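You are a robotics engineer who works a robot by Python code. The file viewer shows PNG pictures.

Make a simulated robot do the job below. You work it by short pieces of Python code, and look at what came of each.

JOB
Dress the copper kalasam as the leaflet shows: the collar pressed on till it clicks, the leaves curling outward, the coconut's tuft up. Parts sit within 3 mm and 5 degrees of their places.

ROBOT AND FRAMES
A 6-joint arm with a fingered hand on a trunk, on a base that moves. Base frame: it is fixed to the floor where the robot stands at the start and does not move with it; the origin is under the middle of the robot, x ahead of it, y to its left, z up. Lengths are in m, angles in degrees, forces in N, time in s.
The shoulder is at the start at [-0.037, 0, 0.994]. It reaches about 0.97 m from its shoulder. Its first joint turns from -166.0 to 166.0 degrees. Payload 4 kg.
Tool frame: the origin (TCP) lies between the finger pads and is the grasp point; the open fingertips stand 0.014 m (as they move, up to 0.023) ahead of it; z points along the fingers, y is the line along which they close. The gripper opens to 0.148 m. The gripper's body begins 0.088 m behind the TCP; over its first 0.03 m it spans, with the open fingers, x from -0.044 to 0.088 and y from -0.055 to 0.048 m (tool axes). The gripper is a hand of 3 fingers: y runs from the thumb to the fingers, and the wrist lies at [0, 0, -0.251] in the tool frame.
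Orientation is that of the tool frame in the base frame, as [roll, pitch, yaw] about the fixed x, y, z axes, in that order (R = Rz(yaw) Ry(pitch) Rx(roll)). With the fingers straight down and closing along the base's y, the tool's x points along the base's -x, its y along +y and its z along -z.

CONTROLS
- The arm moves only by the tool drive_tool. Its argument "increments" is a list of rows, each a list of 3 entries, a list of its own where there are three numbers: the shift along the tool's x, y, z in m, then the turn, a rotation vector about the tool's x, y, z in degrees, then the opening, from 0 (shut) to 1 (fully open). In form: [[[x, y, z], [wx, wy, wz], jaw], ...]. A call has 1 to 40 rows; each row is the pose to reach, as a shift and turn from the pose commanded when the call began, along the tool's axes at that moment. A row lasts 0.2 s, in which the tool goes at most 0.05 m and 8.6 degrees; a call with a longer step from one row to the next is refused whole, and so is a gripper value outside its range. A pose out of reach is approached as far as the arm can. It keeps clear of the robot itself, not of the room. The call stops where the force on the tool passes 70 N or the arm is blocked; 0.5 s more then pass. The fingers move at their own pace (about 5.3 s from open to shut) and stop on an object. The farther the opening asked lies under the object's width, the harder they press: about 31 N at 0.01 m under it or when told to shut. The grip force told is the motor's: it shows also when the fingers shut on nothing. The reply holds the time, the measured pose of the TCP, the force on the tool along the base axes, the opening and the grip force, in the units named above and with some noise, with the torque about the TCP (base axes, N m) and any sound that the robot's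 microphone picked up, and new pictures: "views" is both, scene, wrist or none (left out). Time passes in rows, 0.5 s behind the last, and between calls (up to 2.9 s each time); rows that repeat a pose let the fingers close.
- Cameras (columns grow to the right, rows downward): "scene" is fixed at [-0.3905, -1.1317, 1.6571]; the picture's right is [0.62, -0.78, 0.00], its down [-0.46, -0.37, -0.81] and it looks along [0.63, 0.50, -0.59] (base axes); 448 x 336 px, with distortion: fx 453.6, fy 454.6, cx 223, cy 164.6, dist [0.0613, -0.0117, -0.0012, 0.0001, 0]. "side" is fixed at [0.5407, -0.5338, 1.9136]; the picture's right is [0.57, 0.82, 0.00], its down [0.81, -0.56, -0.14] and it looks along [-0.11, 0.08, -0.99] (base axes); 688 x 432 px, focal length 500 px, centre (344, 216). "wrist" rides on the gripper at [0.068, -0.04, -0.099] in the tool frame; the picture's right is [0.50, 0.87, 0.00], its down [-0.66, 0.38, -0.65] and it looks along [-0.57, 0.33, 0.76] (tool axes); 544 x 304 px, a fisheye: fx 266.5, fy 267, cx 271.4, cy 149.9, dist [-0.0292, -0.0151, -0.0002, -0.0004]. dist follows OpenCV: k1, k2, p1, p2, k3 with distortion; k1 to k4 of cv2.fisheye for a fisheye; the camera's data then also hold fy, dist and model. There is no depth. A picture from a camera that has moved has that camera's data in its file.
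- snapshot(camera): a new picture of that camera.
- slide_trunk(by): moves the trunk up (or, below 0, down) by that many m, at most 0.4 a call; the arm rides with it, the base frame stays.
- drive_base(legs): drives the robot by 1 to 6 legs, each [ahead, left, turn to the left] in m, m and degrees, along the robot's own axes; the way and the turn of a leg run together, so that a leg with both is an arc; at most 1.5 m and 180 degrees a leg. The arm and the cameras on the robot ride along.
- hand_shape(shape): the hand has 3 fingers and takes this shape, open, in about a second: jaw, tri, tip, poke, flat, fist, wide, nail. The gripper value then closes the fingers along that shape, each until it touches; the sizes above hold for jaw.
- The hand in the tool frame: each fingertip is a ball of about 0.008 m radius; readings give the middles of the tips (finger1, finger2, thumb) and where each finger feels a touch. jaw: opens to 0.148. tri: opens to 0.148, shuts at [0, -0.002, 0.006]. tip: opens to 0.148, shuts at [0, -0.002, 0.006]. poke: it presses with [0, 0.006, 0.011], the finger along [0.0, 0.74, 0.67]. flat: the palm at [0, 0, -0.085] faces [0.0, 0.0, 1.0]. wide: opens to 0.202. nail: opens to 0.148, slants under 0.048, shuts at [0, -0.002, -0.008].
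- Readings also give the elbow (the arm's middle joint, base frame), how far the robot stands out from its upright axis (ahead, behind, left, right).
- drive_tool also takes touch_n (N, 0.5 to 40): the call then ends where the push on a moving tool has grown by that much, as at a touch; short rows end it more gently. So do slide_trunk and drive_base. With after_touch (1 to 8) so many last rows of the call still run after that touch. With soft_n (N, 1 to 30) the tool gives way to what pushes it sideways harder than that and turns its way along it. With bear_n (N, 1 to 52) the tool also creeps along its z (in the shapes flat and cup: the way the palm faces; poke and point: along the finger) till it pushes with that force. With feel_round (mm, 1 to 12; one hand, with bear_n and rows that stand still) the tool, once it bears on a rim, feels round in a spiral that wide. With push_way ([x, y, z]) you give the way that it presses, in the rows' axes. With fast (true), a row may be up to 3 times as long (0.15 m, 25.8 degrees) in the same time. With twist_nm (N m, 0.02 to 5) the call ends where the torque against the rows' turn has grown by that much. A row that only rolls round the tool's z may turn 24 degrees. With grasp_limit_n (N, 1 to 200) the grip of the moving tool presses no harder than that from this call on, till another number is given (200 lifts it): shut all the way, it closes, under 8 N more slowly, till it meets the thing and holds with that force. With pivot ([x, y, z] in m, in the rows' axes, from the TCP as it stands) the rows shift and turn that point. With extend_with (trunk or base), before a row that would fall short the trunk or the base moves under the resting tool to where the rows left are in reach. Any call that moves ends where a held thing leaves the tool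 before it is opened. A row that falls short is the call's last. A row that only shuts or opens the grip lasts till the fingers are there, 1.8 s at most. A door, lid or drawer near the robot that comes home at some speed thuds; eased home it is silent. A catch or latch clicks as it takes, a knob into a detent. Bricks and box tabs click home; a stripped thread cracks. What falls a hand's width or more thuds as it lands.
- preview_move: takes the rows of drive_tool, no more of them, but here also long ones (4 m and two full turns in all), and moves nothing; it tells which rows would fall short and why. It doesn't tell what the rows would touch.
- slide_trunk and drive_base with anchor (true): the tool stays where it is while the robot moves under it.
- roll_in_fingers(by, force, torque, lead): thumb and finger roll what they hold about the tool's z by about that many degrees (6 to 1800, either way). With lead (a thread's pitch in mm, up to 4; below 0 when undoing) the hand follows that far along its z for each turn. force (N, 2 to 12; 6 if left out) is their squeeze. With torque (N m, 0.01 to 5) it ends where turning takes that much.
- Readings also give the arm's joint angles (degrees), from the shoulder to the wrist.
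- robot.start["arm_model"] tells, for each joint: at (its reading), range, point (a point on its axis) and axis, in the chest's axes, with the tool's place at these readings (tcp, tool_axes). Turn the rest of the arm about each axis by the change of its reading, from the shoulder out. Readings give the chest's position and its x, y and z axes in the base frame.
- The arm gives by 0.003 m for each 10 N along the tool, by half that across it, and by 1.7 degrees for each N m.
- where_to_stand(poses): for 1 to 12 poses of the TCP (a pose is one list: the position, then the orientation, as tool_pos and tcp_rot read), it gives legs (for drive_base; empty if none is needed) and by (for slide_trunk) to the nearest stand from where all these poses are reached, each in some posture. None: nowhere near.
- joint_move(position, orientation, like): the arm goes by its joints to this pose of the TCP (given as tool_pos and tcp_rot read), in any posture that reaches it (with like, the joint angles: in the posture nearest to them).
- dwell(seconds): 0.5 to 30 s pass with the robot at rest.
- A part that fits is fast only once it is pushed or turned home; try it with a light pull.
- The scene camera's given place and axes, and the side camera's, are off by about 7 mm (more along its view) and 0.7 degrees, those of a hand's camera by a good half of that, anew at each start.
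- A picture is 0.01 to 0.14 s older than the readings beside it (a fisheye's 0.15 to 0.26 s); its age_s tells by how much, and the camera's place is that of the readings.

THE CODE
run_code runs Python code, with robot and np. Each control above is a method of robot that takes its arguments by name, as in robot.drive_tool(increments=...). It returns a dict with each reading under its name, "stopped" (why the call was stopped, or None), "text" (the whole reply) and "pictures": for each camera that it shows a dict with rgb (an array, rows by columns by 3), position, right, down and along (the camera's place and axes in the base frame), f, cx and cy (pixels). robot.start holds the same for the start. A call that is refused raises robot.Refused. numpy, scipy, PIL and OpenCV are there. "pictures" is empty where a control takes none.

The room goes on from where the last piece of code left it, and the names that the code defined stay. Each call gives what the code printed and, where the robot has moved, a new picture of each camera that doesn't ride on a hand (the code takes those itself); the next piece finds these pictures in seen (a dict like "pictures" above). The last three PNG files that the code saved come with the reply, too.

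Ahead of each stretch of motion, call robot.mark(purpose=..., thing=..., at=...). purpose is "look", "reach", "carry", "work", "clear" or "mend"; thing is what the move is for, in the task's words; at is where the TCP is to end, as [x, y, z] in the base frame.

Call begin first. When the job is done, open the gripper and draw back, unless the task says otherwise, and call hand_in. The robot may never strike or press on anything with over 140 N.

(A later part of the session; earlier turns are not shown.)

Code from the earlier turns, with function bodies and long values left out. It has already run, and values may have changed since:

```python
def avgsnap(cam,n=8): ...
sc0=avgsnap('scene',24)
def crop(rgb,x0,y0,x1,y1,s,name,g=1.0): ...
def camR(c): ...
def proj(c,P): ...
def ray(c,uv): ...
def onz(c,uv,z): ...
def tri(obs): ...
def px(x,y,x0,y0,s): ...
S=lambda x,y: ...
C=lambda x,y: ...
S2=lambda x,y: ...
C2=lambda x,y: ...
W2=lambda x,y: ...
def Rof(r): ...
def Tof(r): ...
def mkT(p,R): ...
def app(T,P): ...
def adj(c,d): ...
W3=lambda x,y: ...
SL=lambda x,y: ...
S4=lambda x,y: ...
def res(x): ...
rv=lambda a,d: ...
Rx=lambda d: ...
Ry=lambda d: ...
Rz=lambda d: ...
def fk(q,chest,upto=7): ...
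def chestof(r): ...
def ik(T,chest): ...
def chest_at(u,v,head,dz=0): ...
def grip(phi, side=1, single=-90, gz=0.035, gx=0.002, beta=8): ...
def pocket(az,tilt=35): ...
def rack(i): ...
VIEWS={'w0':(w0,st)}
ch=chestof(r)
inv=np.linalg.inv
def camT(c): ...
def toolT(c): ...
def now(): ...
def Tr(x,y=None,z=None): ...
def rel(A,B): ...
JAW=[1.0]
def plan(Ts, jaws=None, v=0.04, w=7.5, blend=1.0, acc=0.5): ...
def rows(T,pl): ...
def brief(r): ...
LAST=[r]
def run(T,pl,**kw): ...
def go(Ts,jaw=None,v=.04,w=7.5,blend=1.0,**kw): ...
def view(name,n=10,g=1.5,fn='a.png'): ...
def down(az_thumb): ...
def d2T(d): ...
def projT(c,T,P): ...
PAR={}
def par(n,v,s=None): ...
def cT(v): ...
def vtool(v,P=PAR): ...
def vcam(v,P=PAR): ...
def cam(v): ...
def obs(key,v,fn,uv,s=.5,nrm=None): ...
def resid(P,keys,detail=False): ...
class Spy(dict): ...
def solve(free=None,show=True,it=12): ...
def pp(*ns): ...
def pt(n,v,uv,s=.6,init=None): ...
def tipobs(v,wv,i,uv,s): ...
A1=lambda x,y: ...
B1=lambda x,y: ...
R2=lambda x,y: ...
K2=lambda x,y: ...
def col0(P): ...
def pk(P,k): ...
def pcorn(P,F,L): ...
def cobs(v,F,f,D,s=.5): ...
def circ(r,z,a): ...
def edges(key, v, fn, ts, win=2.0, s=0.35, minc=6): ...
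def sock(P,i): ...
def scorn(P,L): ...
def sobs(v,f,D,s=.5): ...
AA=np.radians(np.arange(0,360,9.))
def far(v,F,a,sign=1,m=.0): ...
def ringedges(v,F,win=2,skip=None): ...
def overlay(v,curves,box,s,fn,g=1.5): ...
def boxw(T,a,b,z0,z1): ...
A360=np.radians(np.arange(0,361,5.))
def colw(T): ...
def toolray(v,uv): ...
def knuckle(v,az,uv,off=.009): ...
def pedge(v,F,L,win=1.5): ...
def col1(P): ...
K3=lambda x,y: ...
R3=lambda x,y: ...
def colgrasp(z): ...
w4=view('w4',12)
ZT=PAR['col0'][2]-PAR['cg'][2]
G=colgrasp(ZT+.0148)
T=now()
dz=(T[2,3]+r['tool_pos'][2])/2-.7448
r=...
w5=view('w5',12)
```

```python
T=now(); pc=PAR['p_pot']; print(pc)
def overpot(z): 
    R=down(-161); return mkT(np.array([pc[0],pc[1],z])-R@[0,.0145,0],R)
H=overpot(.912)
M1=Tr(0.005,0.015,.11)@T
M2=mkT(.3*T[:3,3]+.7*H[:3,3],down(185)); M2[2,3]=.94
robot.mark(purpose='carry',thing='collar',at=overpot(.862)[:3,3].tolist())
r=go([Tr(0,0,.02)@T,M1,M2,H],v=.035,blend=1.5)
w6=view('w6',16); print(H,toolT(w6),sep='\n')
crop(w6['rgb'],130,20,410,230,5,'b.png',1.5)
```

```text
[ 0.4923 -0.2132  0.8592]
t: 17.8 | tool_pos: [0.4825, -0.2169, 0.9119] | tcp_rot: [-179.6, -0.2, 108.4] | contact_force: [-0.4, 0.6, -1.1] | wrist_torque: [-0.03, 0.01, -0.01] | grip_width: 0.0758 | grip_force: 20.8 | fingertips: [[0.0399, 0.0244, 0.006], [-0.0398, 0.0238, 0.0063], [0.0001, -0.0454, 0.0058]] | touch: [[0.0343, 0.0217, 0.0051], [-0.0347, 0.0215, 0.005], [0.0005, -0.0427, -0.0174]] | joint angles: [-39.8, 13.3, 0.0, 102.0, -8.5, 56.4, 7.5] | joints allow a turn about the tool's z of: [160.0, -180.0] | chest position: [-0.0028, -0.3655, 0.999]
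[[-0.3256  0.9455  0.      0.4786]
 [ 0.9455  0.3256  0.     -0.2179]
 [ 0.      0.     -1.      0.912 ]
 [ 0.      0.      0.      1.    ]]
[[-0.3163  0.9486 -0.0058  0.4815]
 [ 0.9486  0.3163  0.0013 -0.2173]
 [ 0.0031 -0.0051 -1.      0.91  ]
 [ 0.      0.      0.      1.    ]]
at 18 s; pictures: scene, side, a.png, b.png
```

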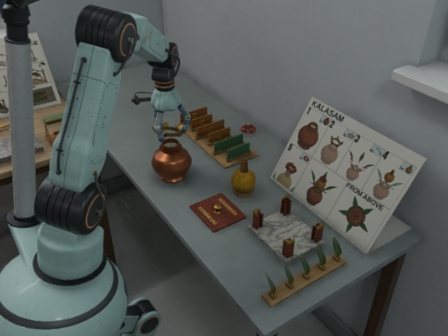

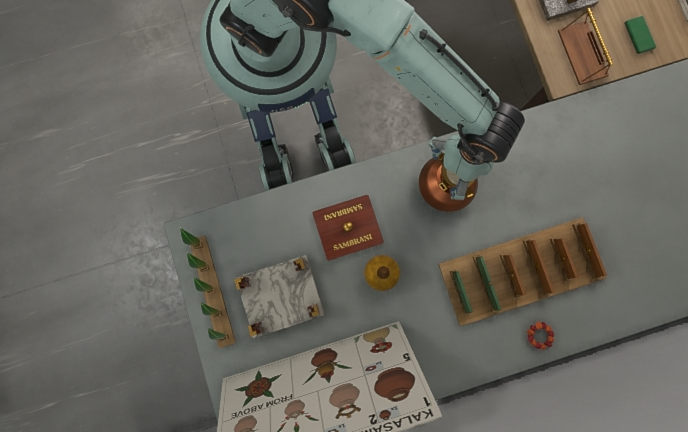

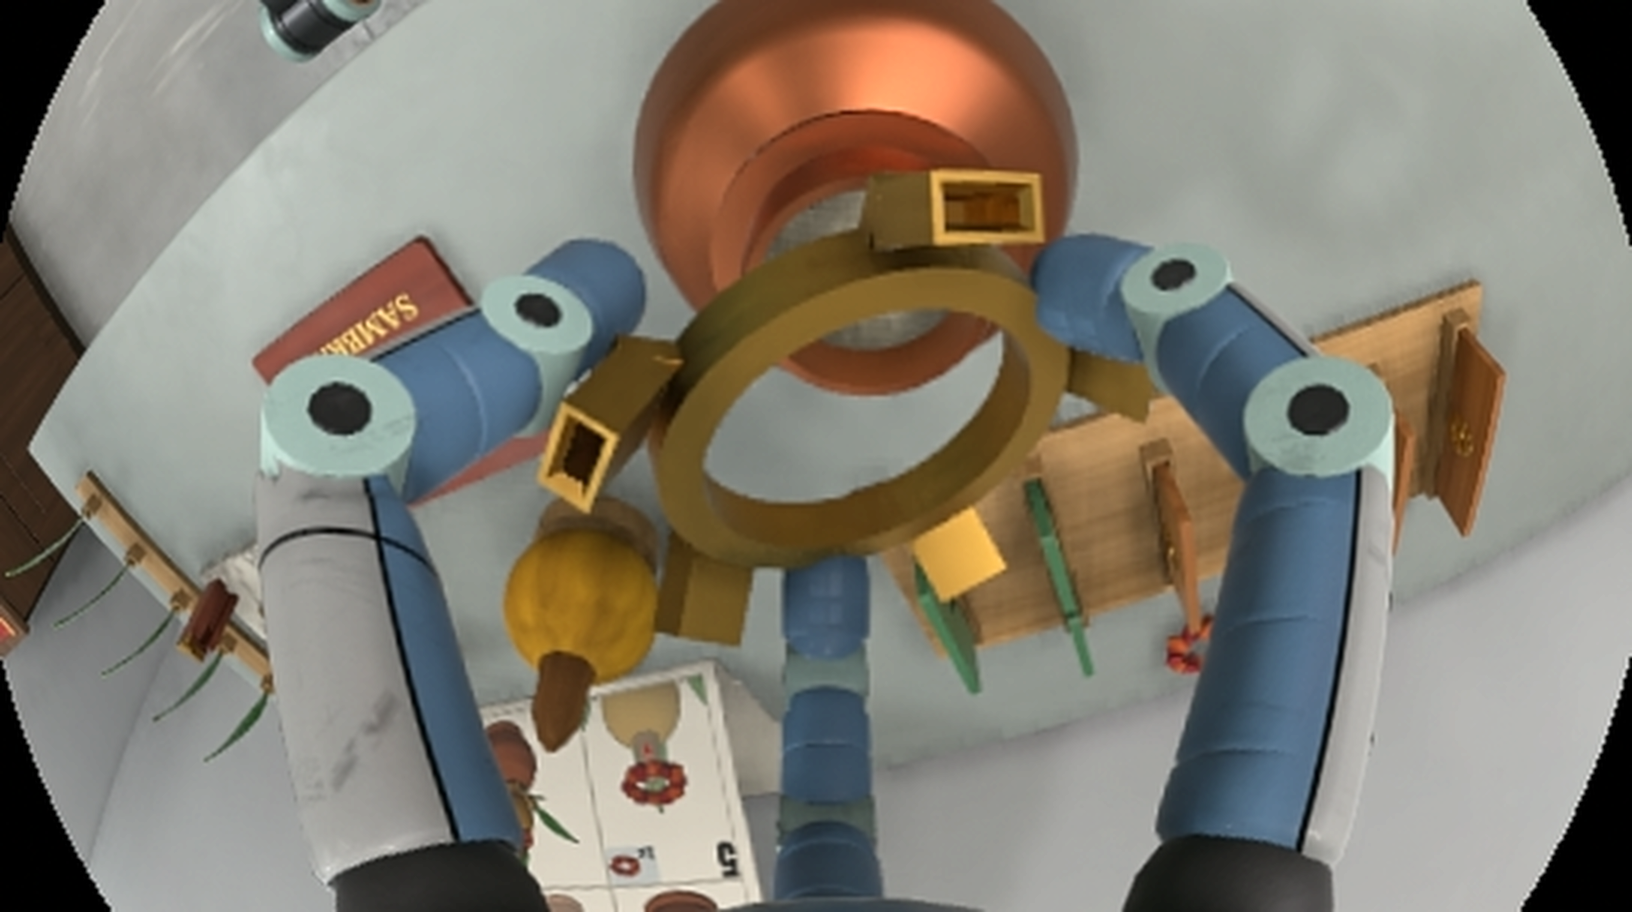

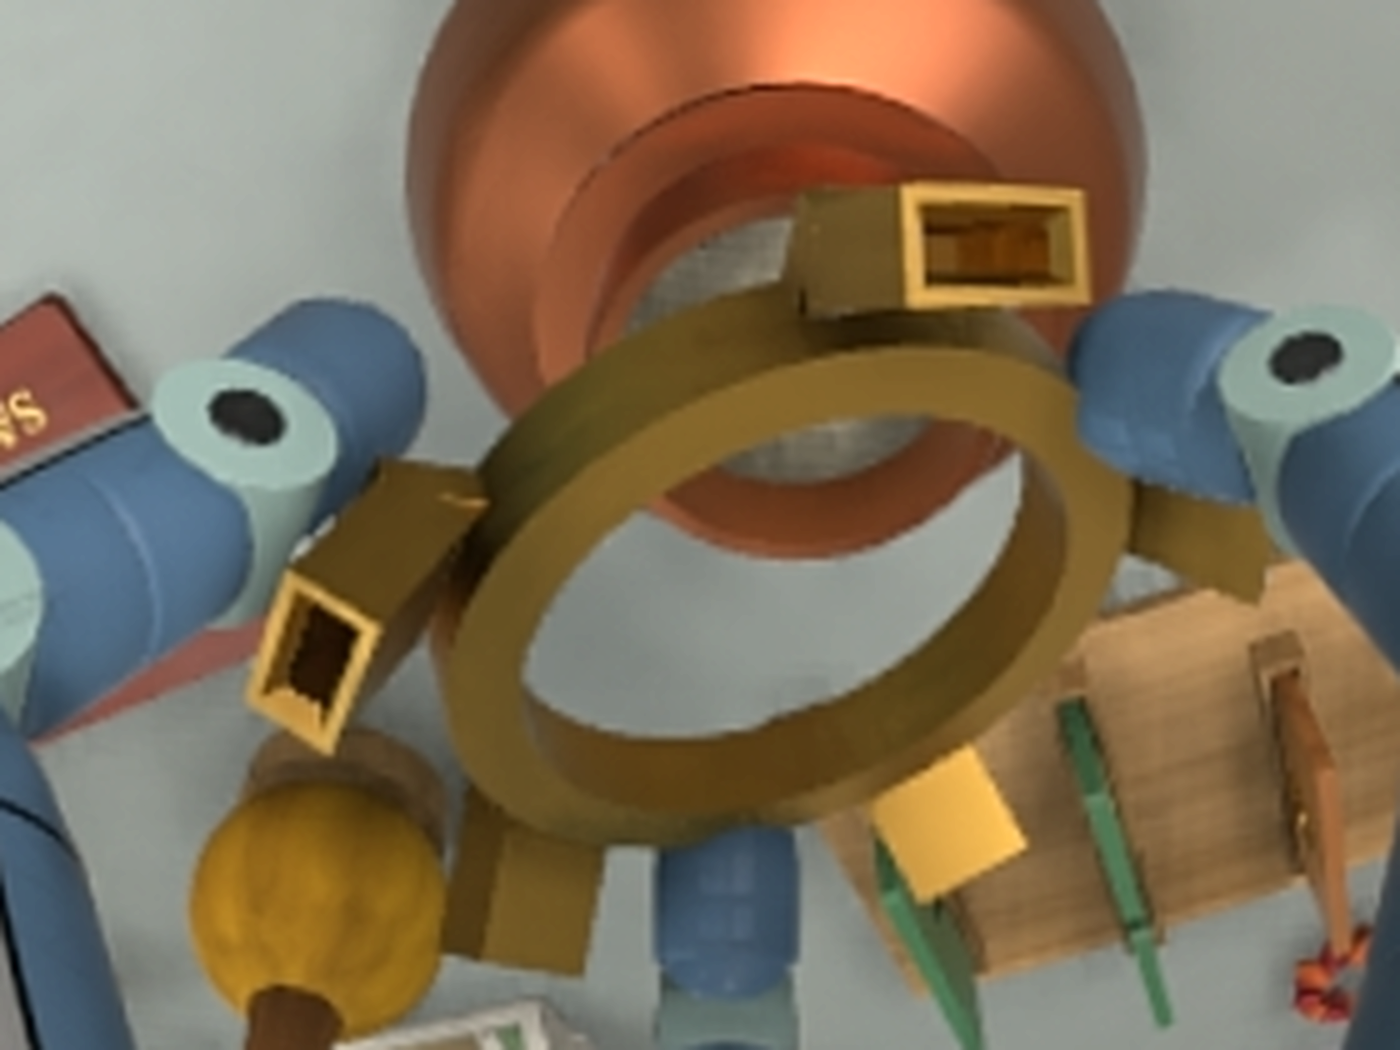

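```python
K6=lambda x,y:px(x,y,130,20,5)
Th0=inv(vtool('w5'))@col1(PAR)
par('ch6',[0,0,0,0,0,0])
def colh(P): return vtool('w6',P)@Th0@d2T(P['ch6'])
cobs('w6',colh,K6,{(1,1,1):(900,183),(1,1,-1):(1085,187),(1,-1,-1):(1091,305),(1,-1,1):(906,309),(2,1,-1):(288,568),(2,1,1):(244,703),(2,-1,1):(331,756),(2,-1,-1):(383,626),(3,-1,1):(583,976),(3,-1,-1):(484,958),(4,-1,-1):(925,904),(4,-1,1):(1027,845)})
solve(['ch6'])
ringedges('w6',colh,1.5,skip=lambda a:((a>np.radians(15))&(a<np.radians(55)))|((a>np.radians(235))&(a<np.radians(270))))
# pot: x,y,z rim top, rim outer r, rim inner r, ledge drop, ledge r
par('pot',[*PAR['p_pot'],.0285,.025,.014,.038])
def potc_(P,k,a):
    g=P['pot']; r,z={'ro':(g[3],0),'ri':(g[4],0),'nb':(g[3],-g[5]),'le':(g[6],-g[5])}[k]; return circ(r,z,a)+g[:3]
def oncurve(key,v,fn,uvs,s=.5,ts=np.radians(np.arange(0,360,.25))):
    c=VIEWS[v][0]; T=vcam(v); q=projT(c,T,fn(PAR,ts)); uvs=np.array(uvs); j=np.linalg.norm(q[None]-uvs[:,None],axis=2).argmin(1); tt=ts[j]
    tg=projT(c,T,fn(PAR,tt+1e-4))-q[j]; n=np.stack([-tg[:,1],tg[:,0]],1); n/=np.linalg.norm(n,axis=1)[:,None]
    obs(key,v,(lambda P:fn(P,tt)),uvs,s,n)
POT={('w6','le'):[K6(*p) for p in[(535,300),(548,228),(580,180),(640,130),(720,93),(800,82),(880,95),(950,128),(995,168),(542,370)]],
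('w6','ro'):[K6(*p) for p in[(670,527),(730,552),(800,560),(870,545),(930,512),(650,262),(700,222),(760,198)]],
('w6','nb'):[K6(*p) for p in[(590,340),(603,275),(635,215),(690,170),(760,146),(830,143),(890,158)]],
('w0','le'):[W2(*p) for p in[(790,377),(830,350),(880,342),(940,358),(995,402),(1033,470),(1040,520)]],
('w0','ro'):[W2(*p) for p in[(760,520),(780,570),(830,612),(890,630),(940,615)]],
('c0','ro'):[C2(*p) for p in[(203,285),(225,263),(275,252),(325,262),(347,283)]],
('c0','le'):[C2(*p) for p in[(176,335),(377,328)]],
('s0','ri'):[S2(*p) for p in[(468,180),(524,125),(581,180),(524,236),(484,140),(564,140),(564,220),(484,220)]]}
obs('potc',None and 'x' or 'w0',lambda P:P['pot'][:3],W2(870,528),1.)
for it in range(3):
    for (v,k),L in POT.items(): oncurve('pot'+k,v,(lambda P,a,k=k:potc_(P,k,a)),L)
    solve(['pot'],show=False)
for n,uv in dict(tip1=(7,575),tip2=(56,627),tip3=(103,674),tip5=(206,760),bc=(1481,286),p6n=(1505,375),p6f=(1467,536),lidB=(425,236),lidD=(251,361)).items(): pt(n,'w6',W3(*uv),.8)
pt('coco','w6',K6(318,912),1.5); pt('ctip','w6',W3(551,745),1.5); pt('bc3','w6',K6(922,997),.8)
solve(); pp('pot','ch6','cg','dW','d_w6','p_coco','p_ctip','rack')
Tc=colh(PAR); print(Tc, np.degrees(np.arccos(Tc[2,2]))); print(Th0@d2T(PAR['ch6']))
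overlay('w6',colw(Tc)+[(potc_(PAR,k,A360),(0,255,0)) for k in['ro','nb','le','ri']],(130,20,410,230),5,'a.png')
sc6=avgsnap('scene',12); VIEWS['c6']=(sc6,None)
overlay('c6',colw(Tc)+[(potc_(PAR,k,A360),(0,255,0)) for k in['ro','le']],(130,85,215,190),10,'b.png')
crop(w6['rgb'],280,45,360,95,16,'c.png',1.6)
```

```text
rms 0.82 bad {}
rms 0.75 bad {('lidD', 'c0'): 1.9, ('p6n', 'w0'): 2.6, ('p5n', 'w0'): 3.8, ('p4n', 'c0'): 2.9, ('wt', 'w0'): 1.8, ('tip2', 'w1'): 1.9, (('pe', 4, 1, 1), 'w2'): 2.1, ('potnb', 'w6'): 1.9}
pot [ 0.4911 -0.2128  0.8616  0.0276  0.0242  0.0188  0.0365] +- [0.0006 0.0005 0.0009 0.0002 0.0004 0.0006 0.0002]
ch6 [-0.0025  0.0021  0.0037  0.223   0.2833  0.077 ] +- [0.0003 0.0004 0.0006 0.0024 0.0024 0.0023]
cg [0.0368 0.0293 0.0109 0.052  0.0078 0.657  0.0078 0.0043] +- [0.0001 0.0001 0.0001 0.0002 0.0001 0.0068 0.     0.    ]
dW [-0.0019 -0.0005 -0.0041 -0.0008  0.0002 -0.0004] +- [0.0004 0.0004 0.0005 0.0014 0.0014 0.0014]
d_w6 [-0.0007  0.0006 -0.0004  0.0011 -0.0017  0.    ] +- [0.0004 0.0004 0.0004 0.0013 0.0013 0.0012]
p_coco [ 0.5709 -0.4535  0.7757] +- [0.0014 0.0013 0.002 ]
p_ctip [ 0.5706 -0.454   0.8565] +- [0.0013 0.0013 0.0017]
rack [ 0.2738 -0.7643  0.75    2.8361  0.0548] +- [0.0005 0.0009 0.0008 0.0036 0.0002]
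[[ 0.4711 -0.8109  0.3471  0.4909]
 [ 0.8377  0.5346  0.112  -0.2145]
 [-0.2764  0.238   0.9311  0.9106]
 [ 0.      0.      0.      1.    ]] 21.39044892935986
[[ 0.6453  0.764  -0.0022  0.0003]
 [ 0.7136 -0.6017  0.3589  0.0093]
 [ 0.2729 -0.2331 -0.9334 -0.0003]
 [ 0.      0.      0.      1.    ]]
at 18 s; pictures: a.png, b.png, c.png
```

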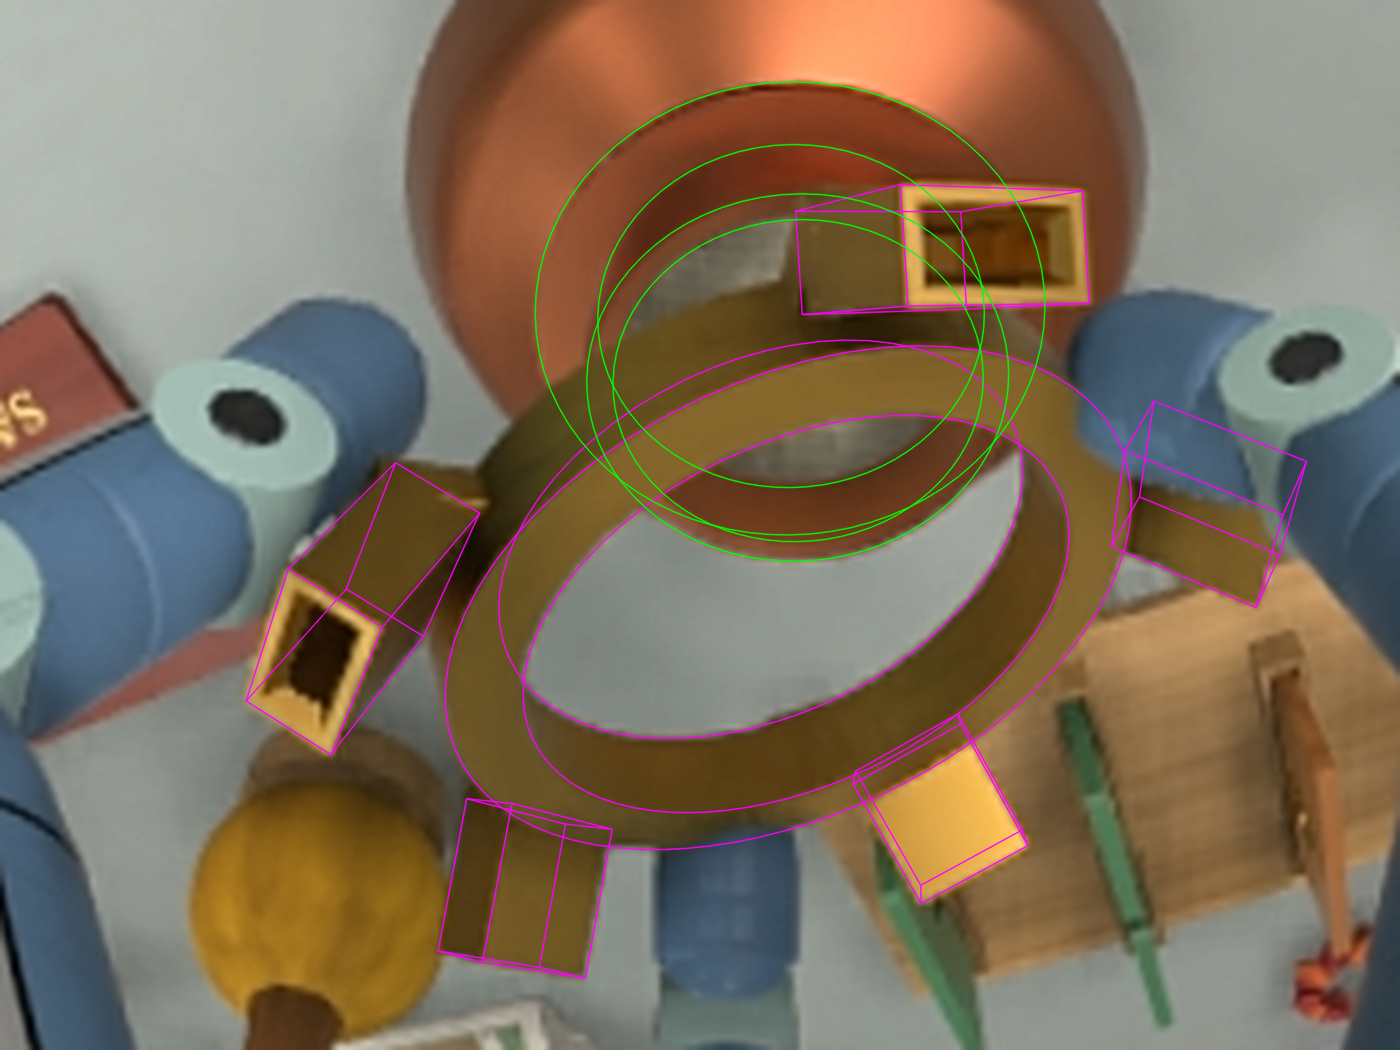

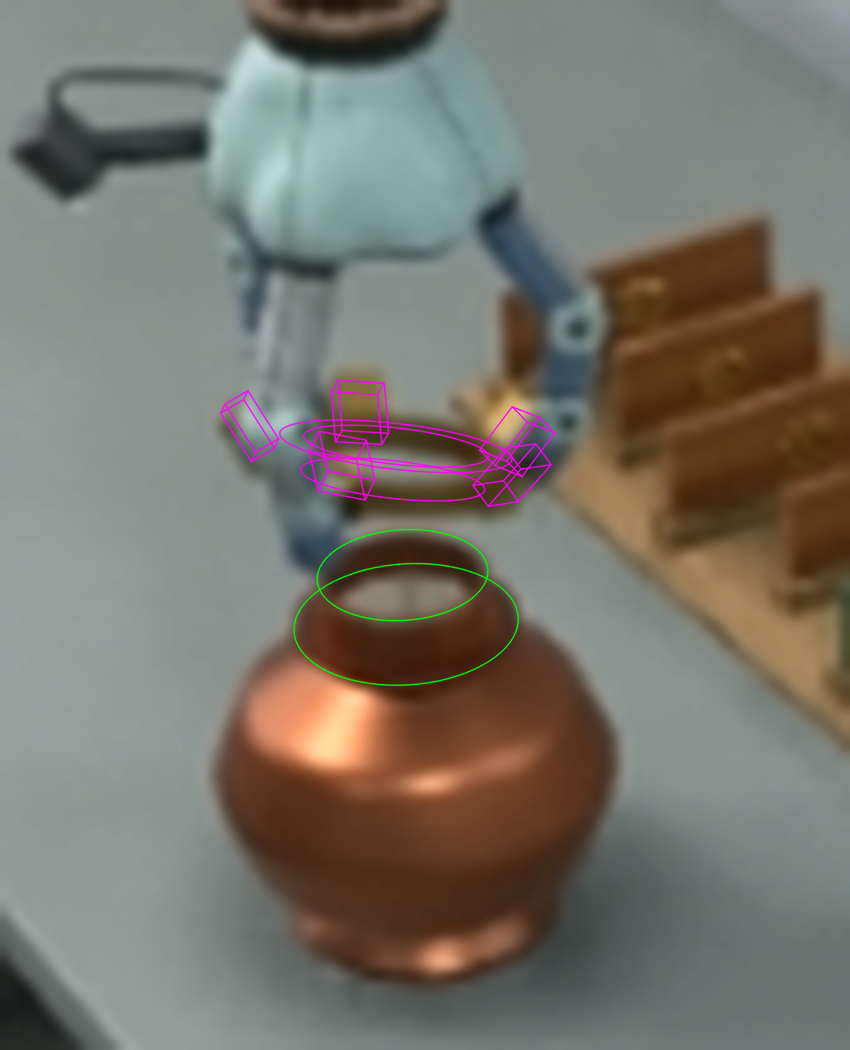

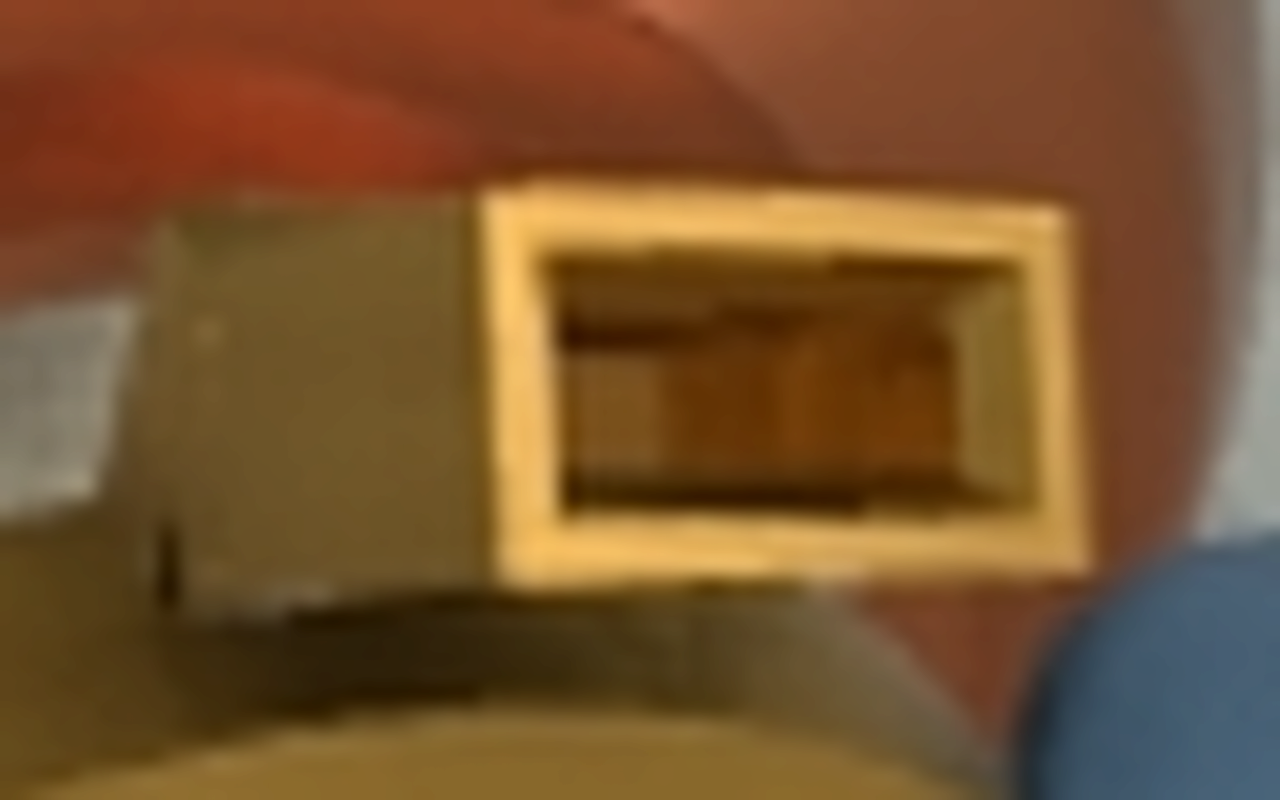

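```python
par('pot2',[.0287,.058,.04,.066,.06])
def potc_(P,k,a):
    g=P['pot']; h=P['pot2']; r,z={'ro':(g[3],0),'ri':(g[4],0),'nb':(h[0],-g[5]),'le':(g[6],-g[5]),'sh':(h[1],-h[2]),'mx':(h[3],-h[4])}[k]; return circ(r,z,a)+g[:3]
POT.update({('w0','sh'):[W2(*p) for p in[(850,233),(900,226),(1075,300),(1130,380),(1145,440)]],('c0','sh'):[C2(*p) for p in[(135,415),(170,452),(220,470),(290,480),(380,462)]],('s0','sh'):[S2(*p) for p in[(385,215),(395,255),(430,300)]],
('w6','mx'):[K6(*p) for p in[(406,180),(420,80),(1146,160),(1125,60)]],('s0','mx'):[S2(*p) for p in[(344,212),(490,67),(639,212),(492,359)]],('c0','mx'):[C2(*p) for p in[(103,468),(466,455)]]})
for it in range(4):
    for (v,k),L in POT.items(): oncurve('pot'+k,v,(lambda P,a,k=k:potc_(P,k,a)),L,1. if k in('sh','mx') else .5)
    solve(['pot','pot2'],show=False)
solve(); pp('pot','pot2')
cv_=[(potc_(PAR,k,A360),(0,255,0)) for k in['ro','le','sh','mx']]
overlay('c0',cv_,(145,130,200,190),16,'a.png',2.2); overlay('w0',cv_,(125,52,220,150),11,'b.png',2)
crop(sc0['rgb'],145,130,200,190,16,'c.png',2.5)
```

```text
rms 0.72 bad {('lidD', 'c0'): 1.9, ('p6n', 'w0'): 2.6, ('p5n', 'w0'): 3.8, ('p4n', 'c0'): 2.9, ('tip2', 'w1'): 1.9, (('pe', 4, 1, 1), 'w2'): 2.1}
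pot [ 0.4916 -0.2128  0.8611  0.0273  0.0242  0.0177  0.037 ] +- [0.0006 0.0005 0.0009 0.0002 0.0004 0.0006 0.0002]
pot2 [0.0286 0.054  0.0436 0.0667 0.071 ] +- [0.0003 0.0013 0.0027 0.0008 0.0038]
at 18 s; pictures: a.png, b.png, c.png
```

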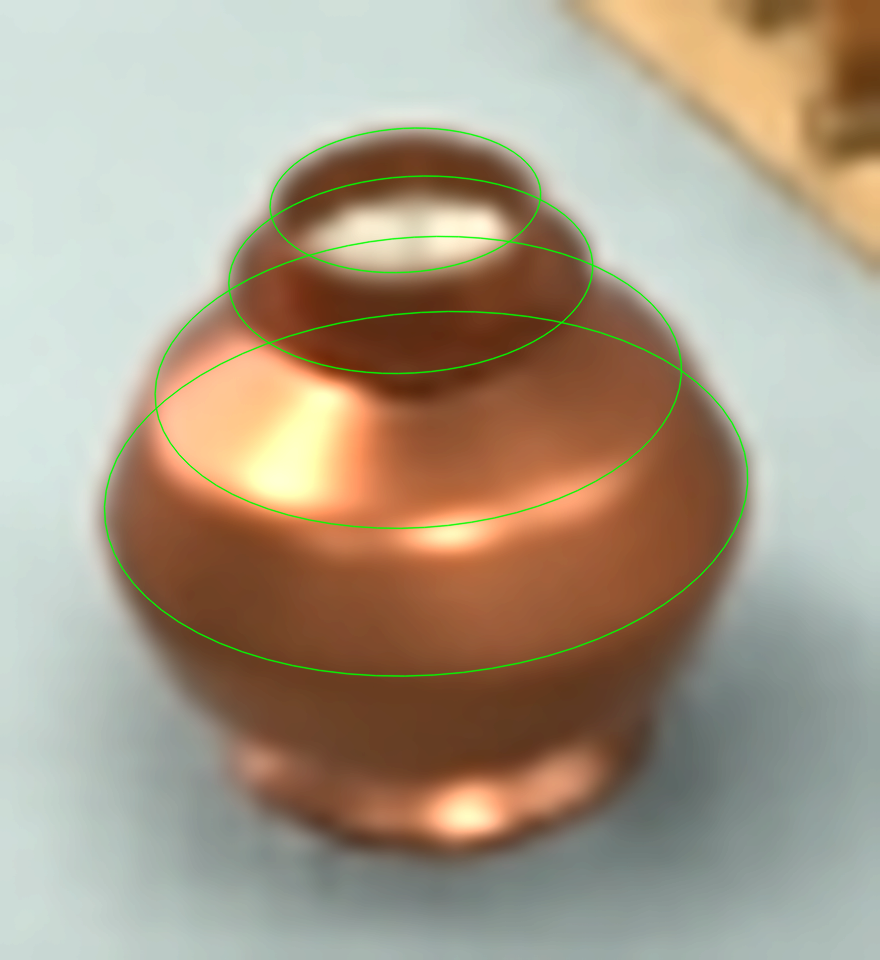

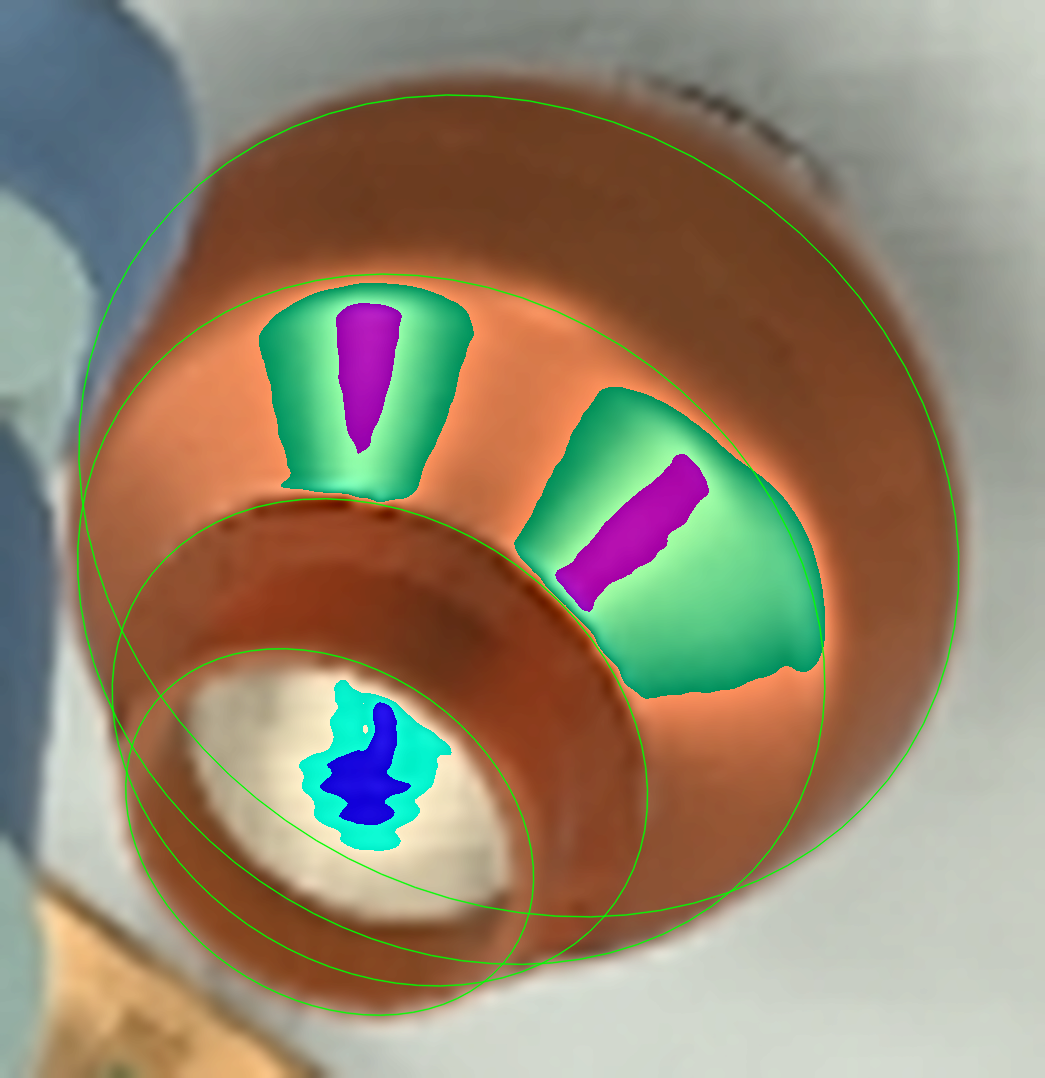

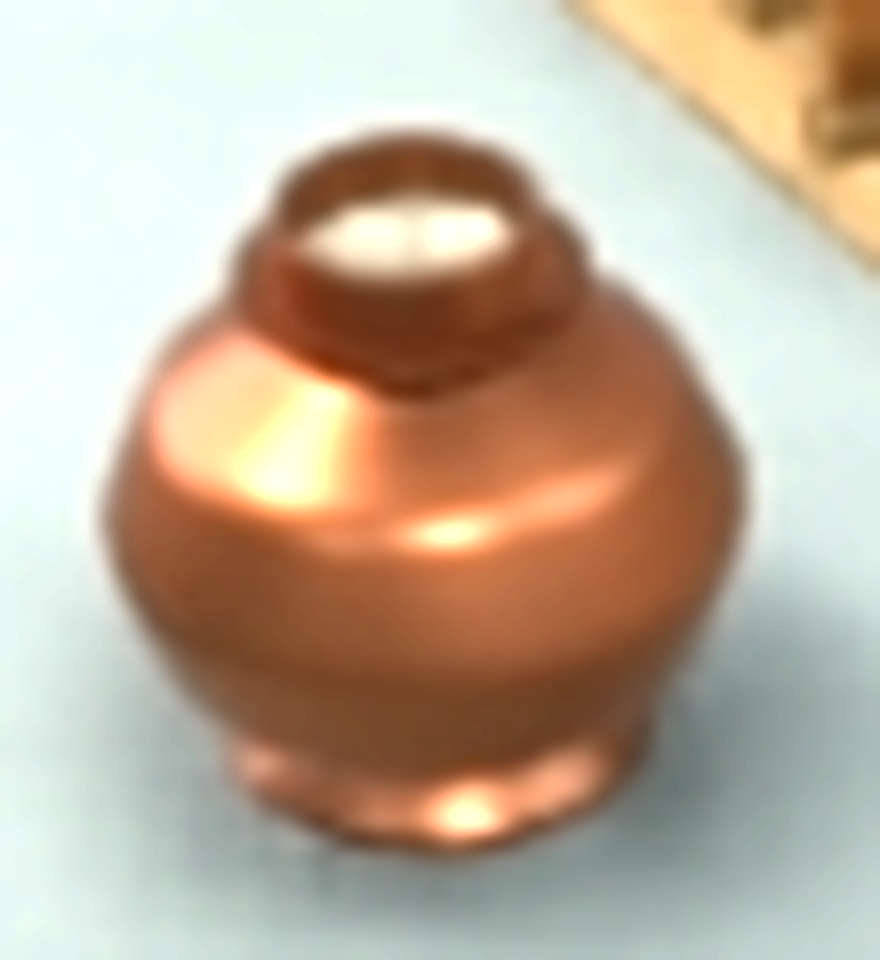

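```python
Th=Th0@d2T(PAR['ch6'])
def coltarget(dz,Th): return mkT(PAR['pot'][:3]+[0,0,dz],Rz(-161-144))@inv(Th)
G=coltarget(.016,Th); print(ik(G,ch))
T=vtool('w6'); r=run(T,plan([T,coltarget(.032,Th),G],v=.012,w=6))
w7=view('w7',16,fn=None); print(G,toolT(w7),sep='\n')
par('ch7',PAR['ch6'])
def colh7(P): return vtool('w7',P)@Th0@d2T(P['ch7'])
overlay('w7',colw(colh7(PAR))+[(potc_(PAR,k,A360),(0,255,0)) for k in['ro','nb','le','ri']],(150,30,400,230),6,'a.png')
crop(w7['rgb'],150,30,400,230,6,'b.png',1.7)
```

```text
(array([-40.9133,   7.0602,   0.    , 122.9201, -26.6804,  22.3055,  29.2666]), np.float64(0.4116022996075839))
t: 19.7 | tool_pos: [0.4838, -0.2159, 0.8757] | tcp_rot: [159.0, -0.2, 105.0] | contact_force: [-1.5, 0.6, -0.1] | wrist_torque: [-0.03, 0.02, -0.01] | grip_width: 0.0717 | grip_force: 20.2 | fingertips: [[0.0346, 0.0232, 0.0055], [-0.0354, 0.0225, 0.0053], [0.0001, -0.0454, 0.0058]] | touch: [-, -, [0.0016, -0.0388, 0.0004]] | joint angles: [-40.5, 6.9, 0.0, 122.7, -24.9, 22.3, 27.1] | joints allow a turn about the tool's z of: [140.0, -200.0] | chest position: [-0.0029, -0.3655, 0.999]
[[-0.2556  0.902   0.3479  0.4833]
 [ 0.9668  0.2394  0.0895 -0.2152]
 [-0.0025  0.3593 -0.9332  0.8736]
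 [ 0.      0.      0.      1.    ]]
[[-0.2592  0.902   0.3453  0.4826]
 [ 0.9658  0.2409  0.0958 -0.2162]
 [ 0.0032  0.3583 -0.9336  0.8764]
 [ 0.      0.      0.      1.    ]]
at 20 s; pictures: scene, side, a.png, b.png
```

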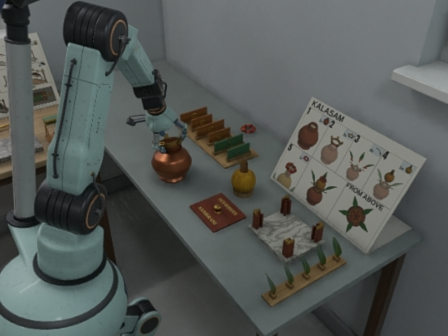

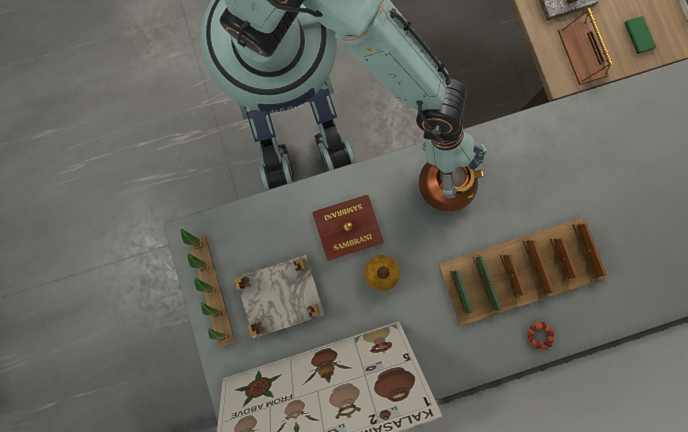

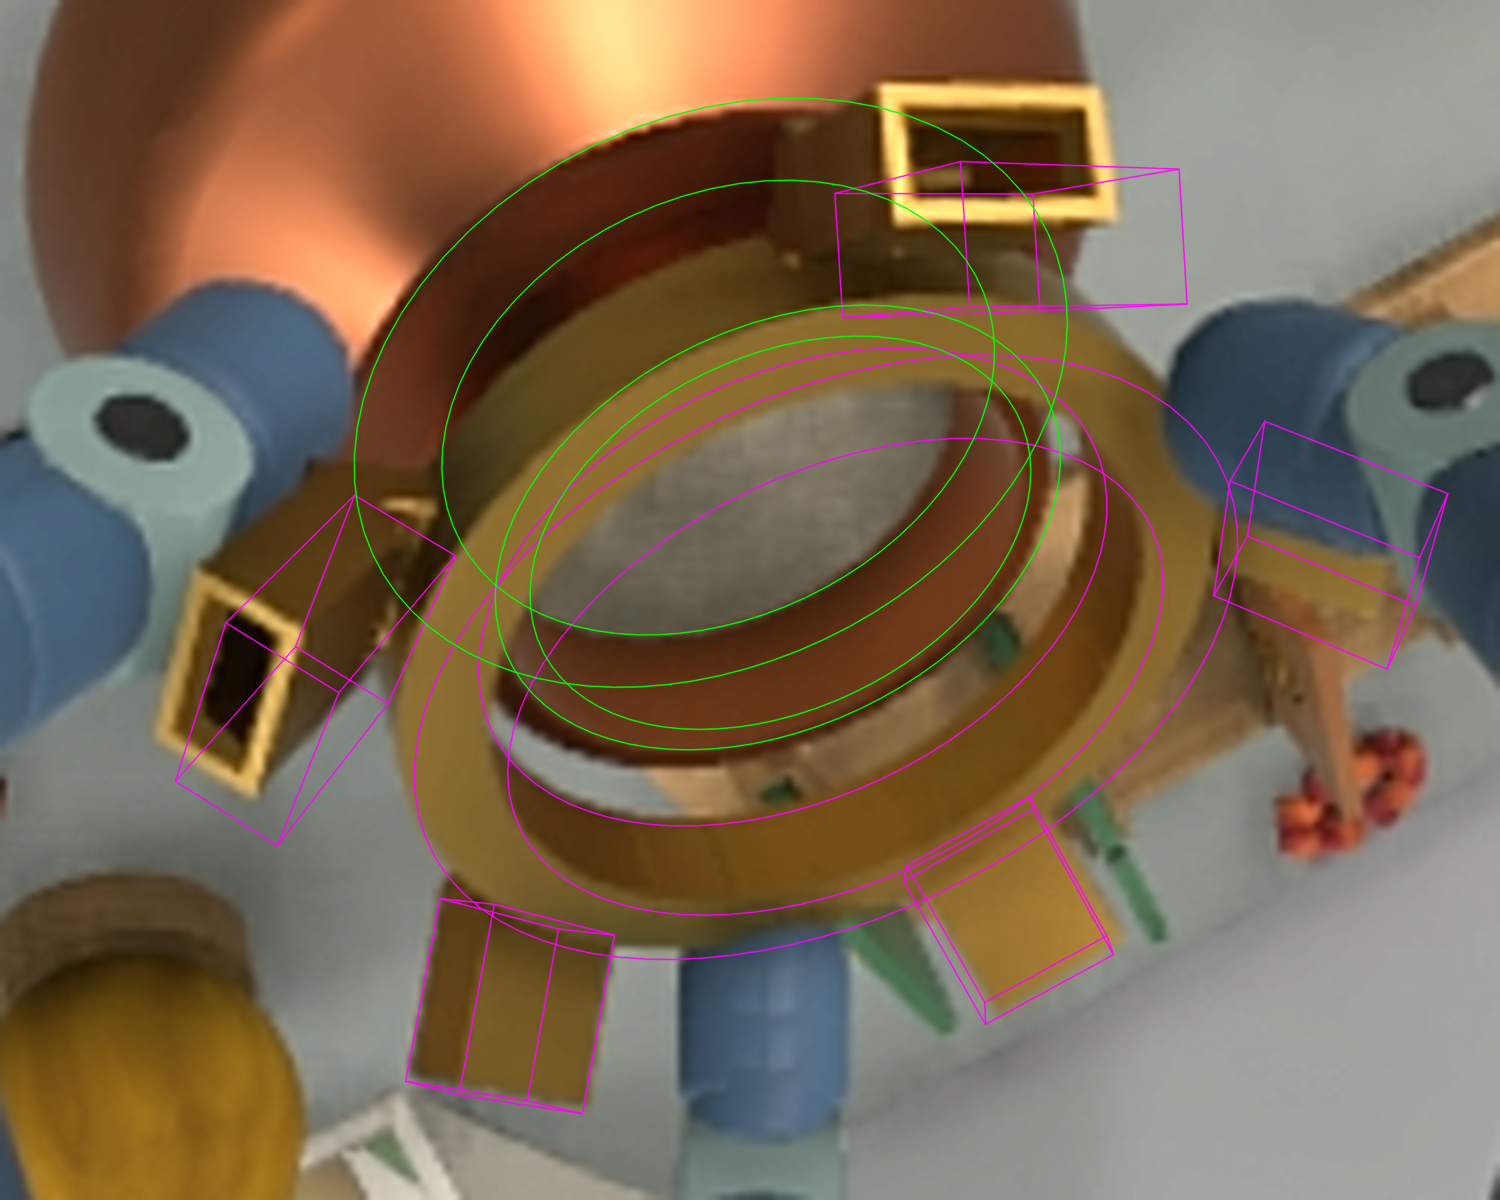

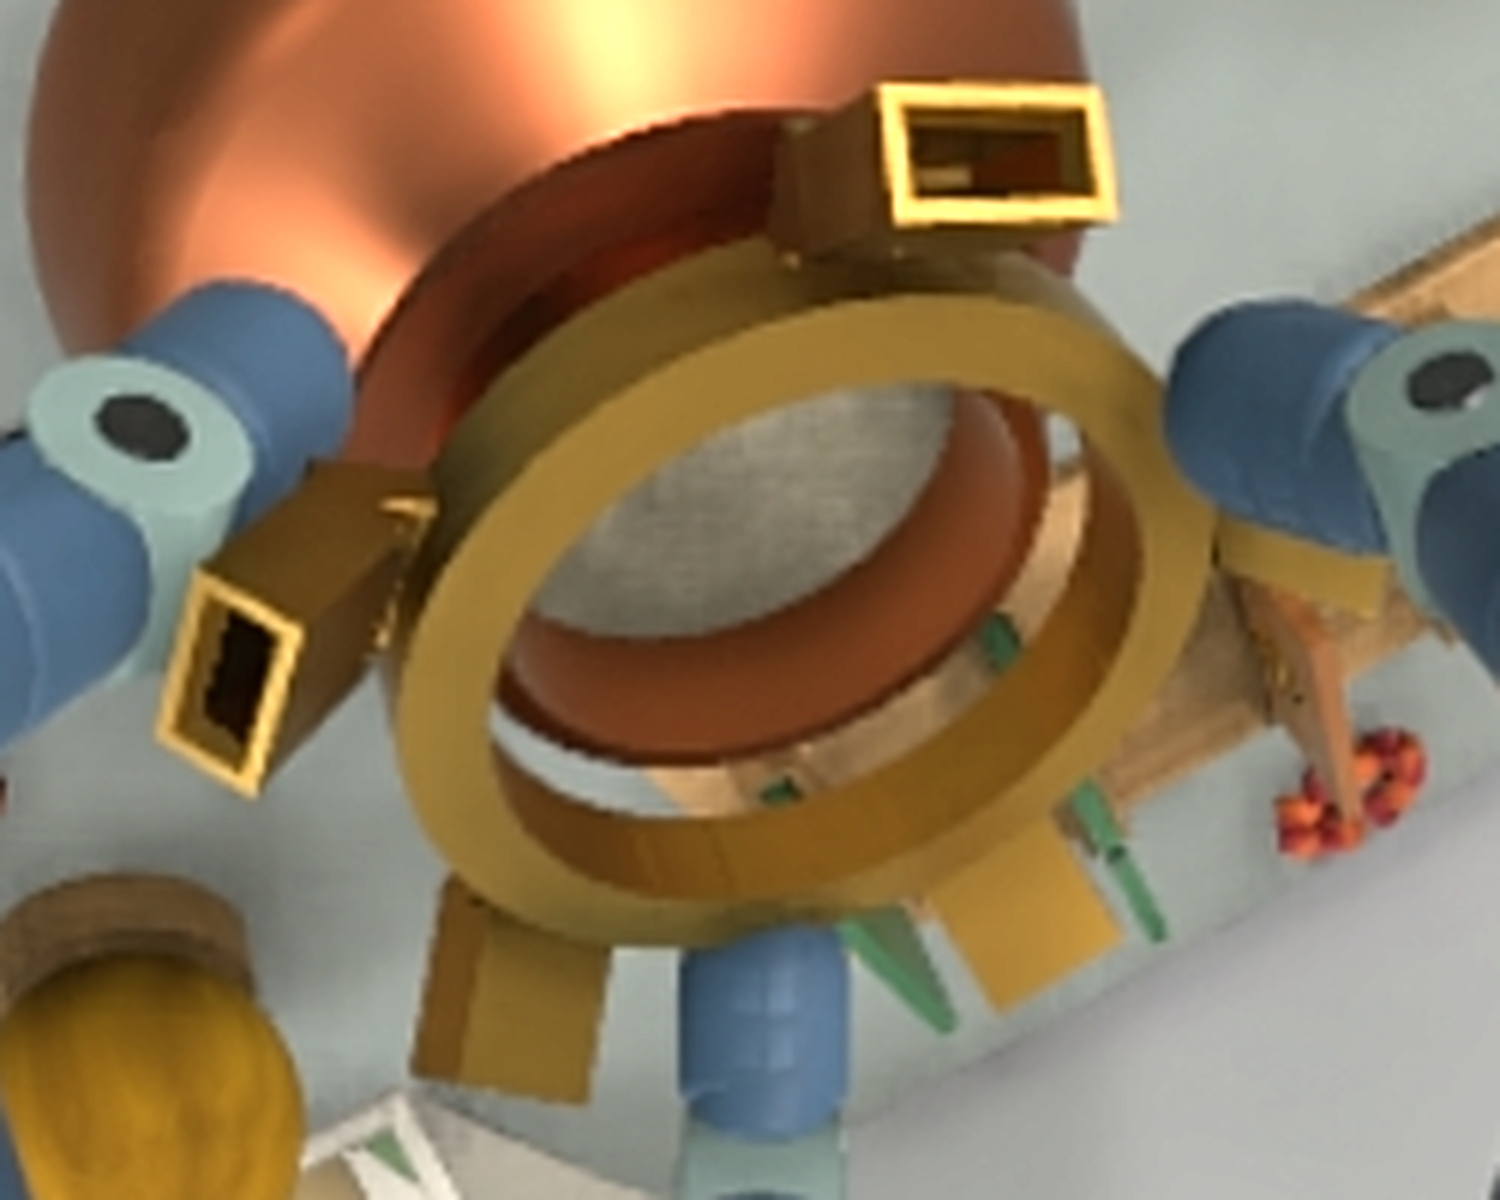

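```python
w8=view('w8',12,fn=None); print(toolT(w8))
crop(w8['rgb'],110,0,440,240,4,'a.png',1.7)
sd8=avgsnap('side',12); sc8=avgsnap('scene',12); VIEWS['s8']=(sd8,None); VIEWS['c8']=(sc8,None)
crop(sc8['rgb'],120,90,215,190,10,'b.png',1.8); crop(sd8['rgb'],405,125,505,220,10,'c.png',1.6)
```

```text
[[-0.2592  0.902   0.3453  0.4826]
 [ 0.9658  0.2409  0.0958 -0.2162]
 [ 0.0032  0.3583 -0.9336  0.8764]
 [ 0.      0.      0.      1.    ]]
at 20 s; pictures: a.png, b.png, c.png
```

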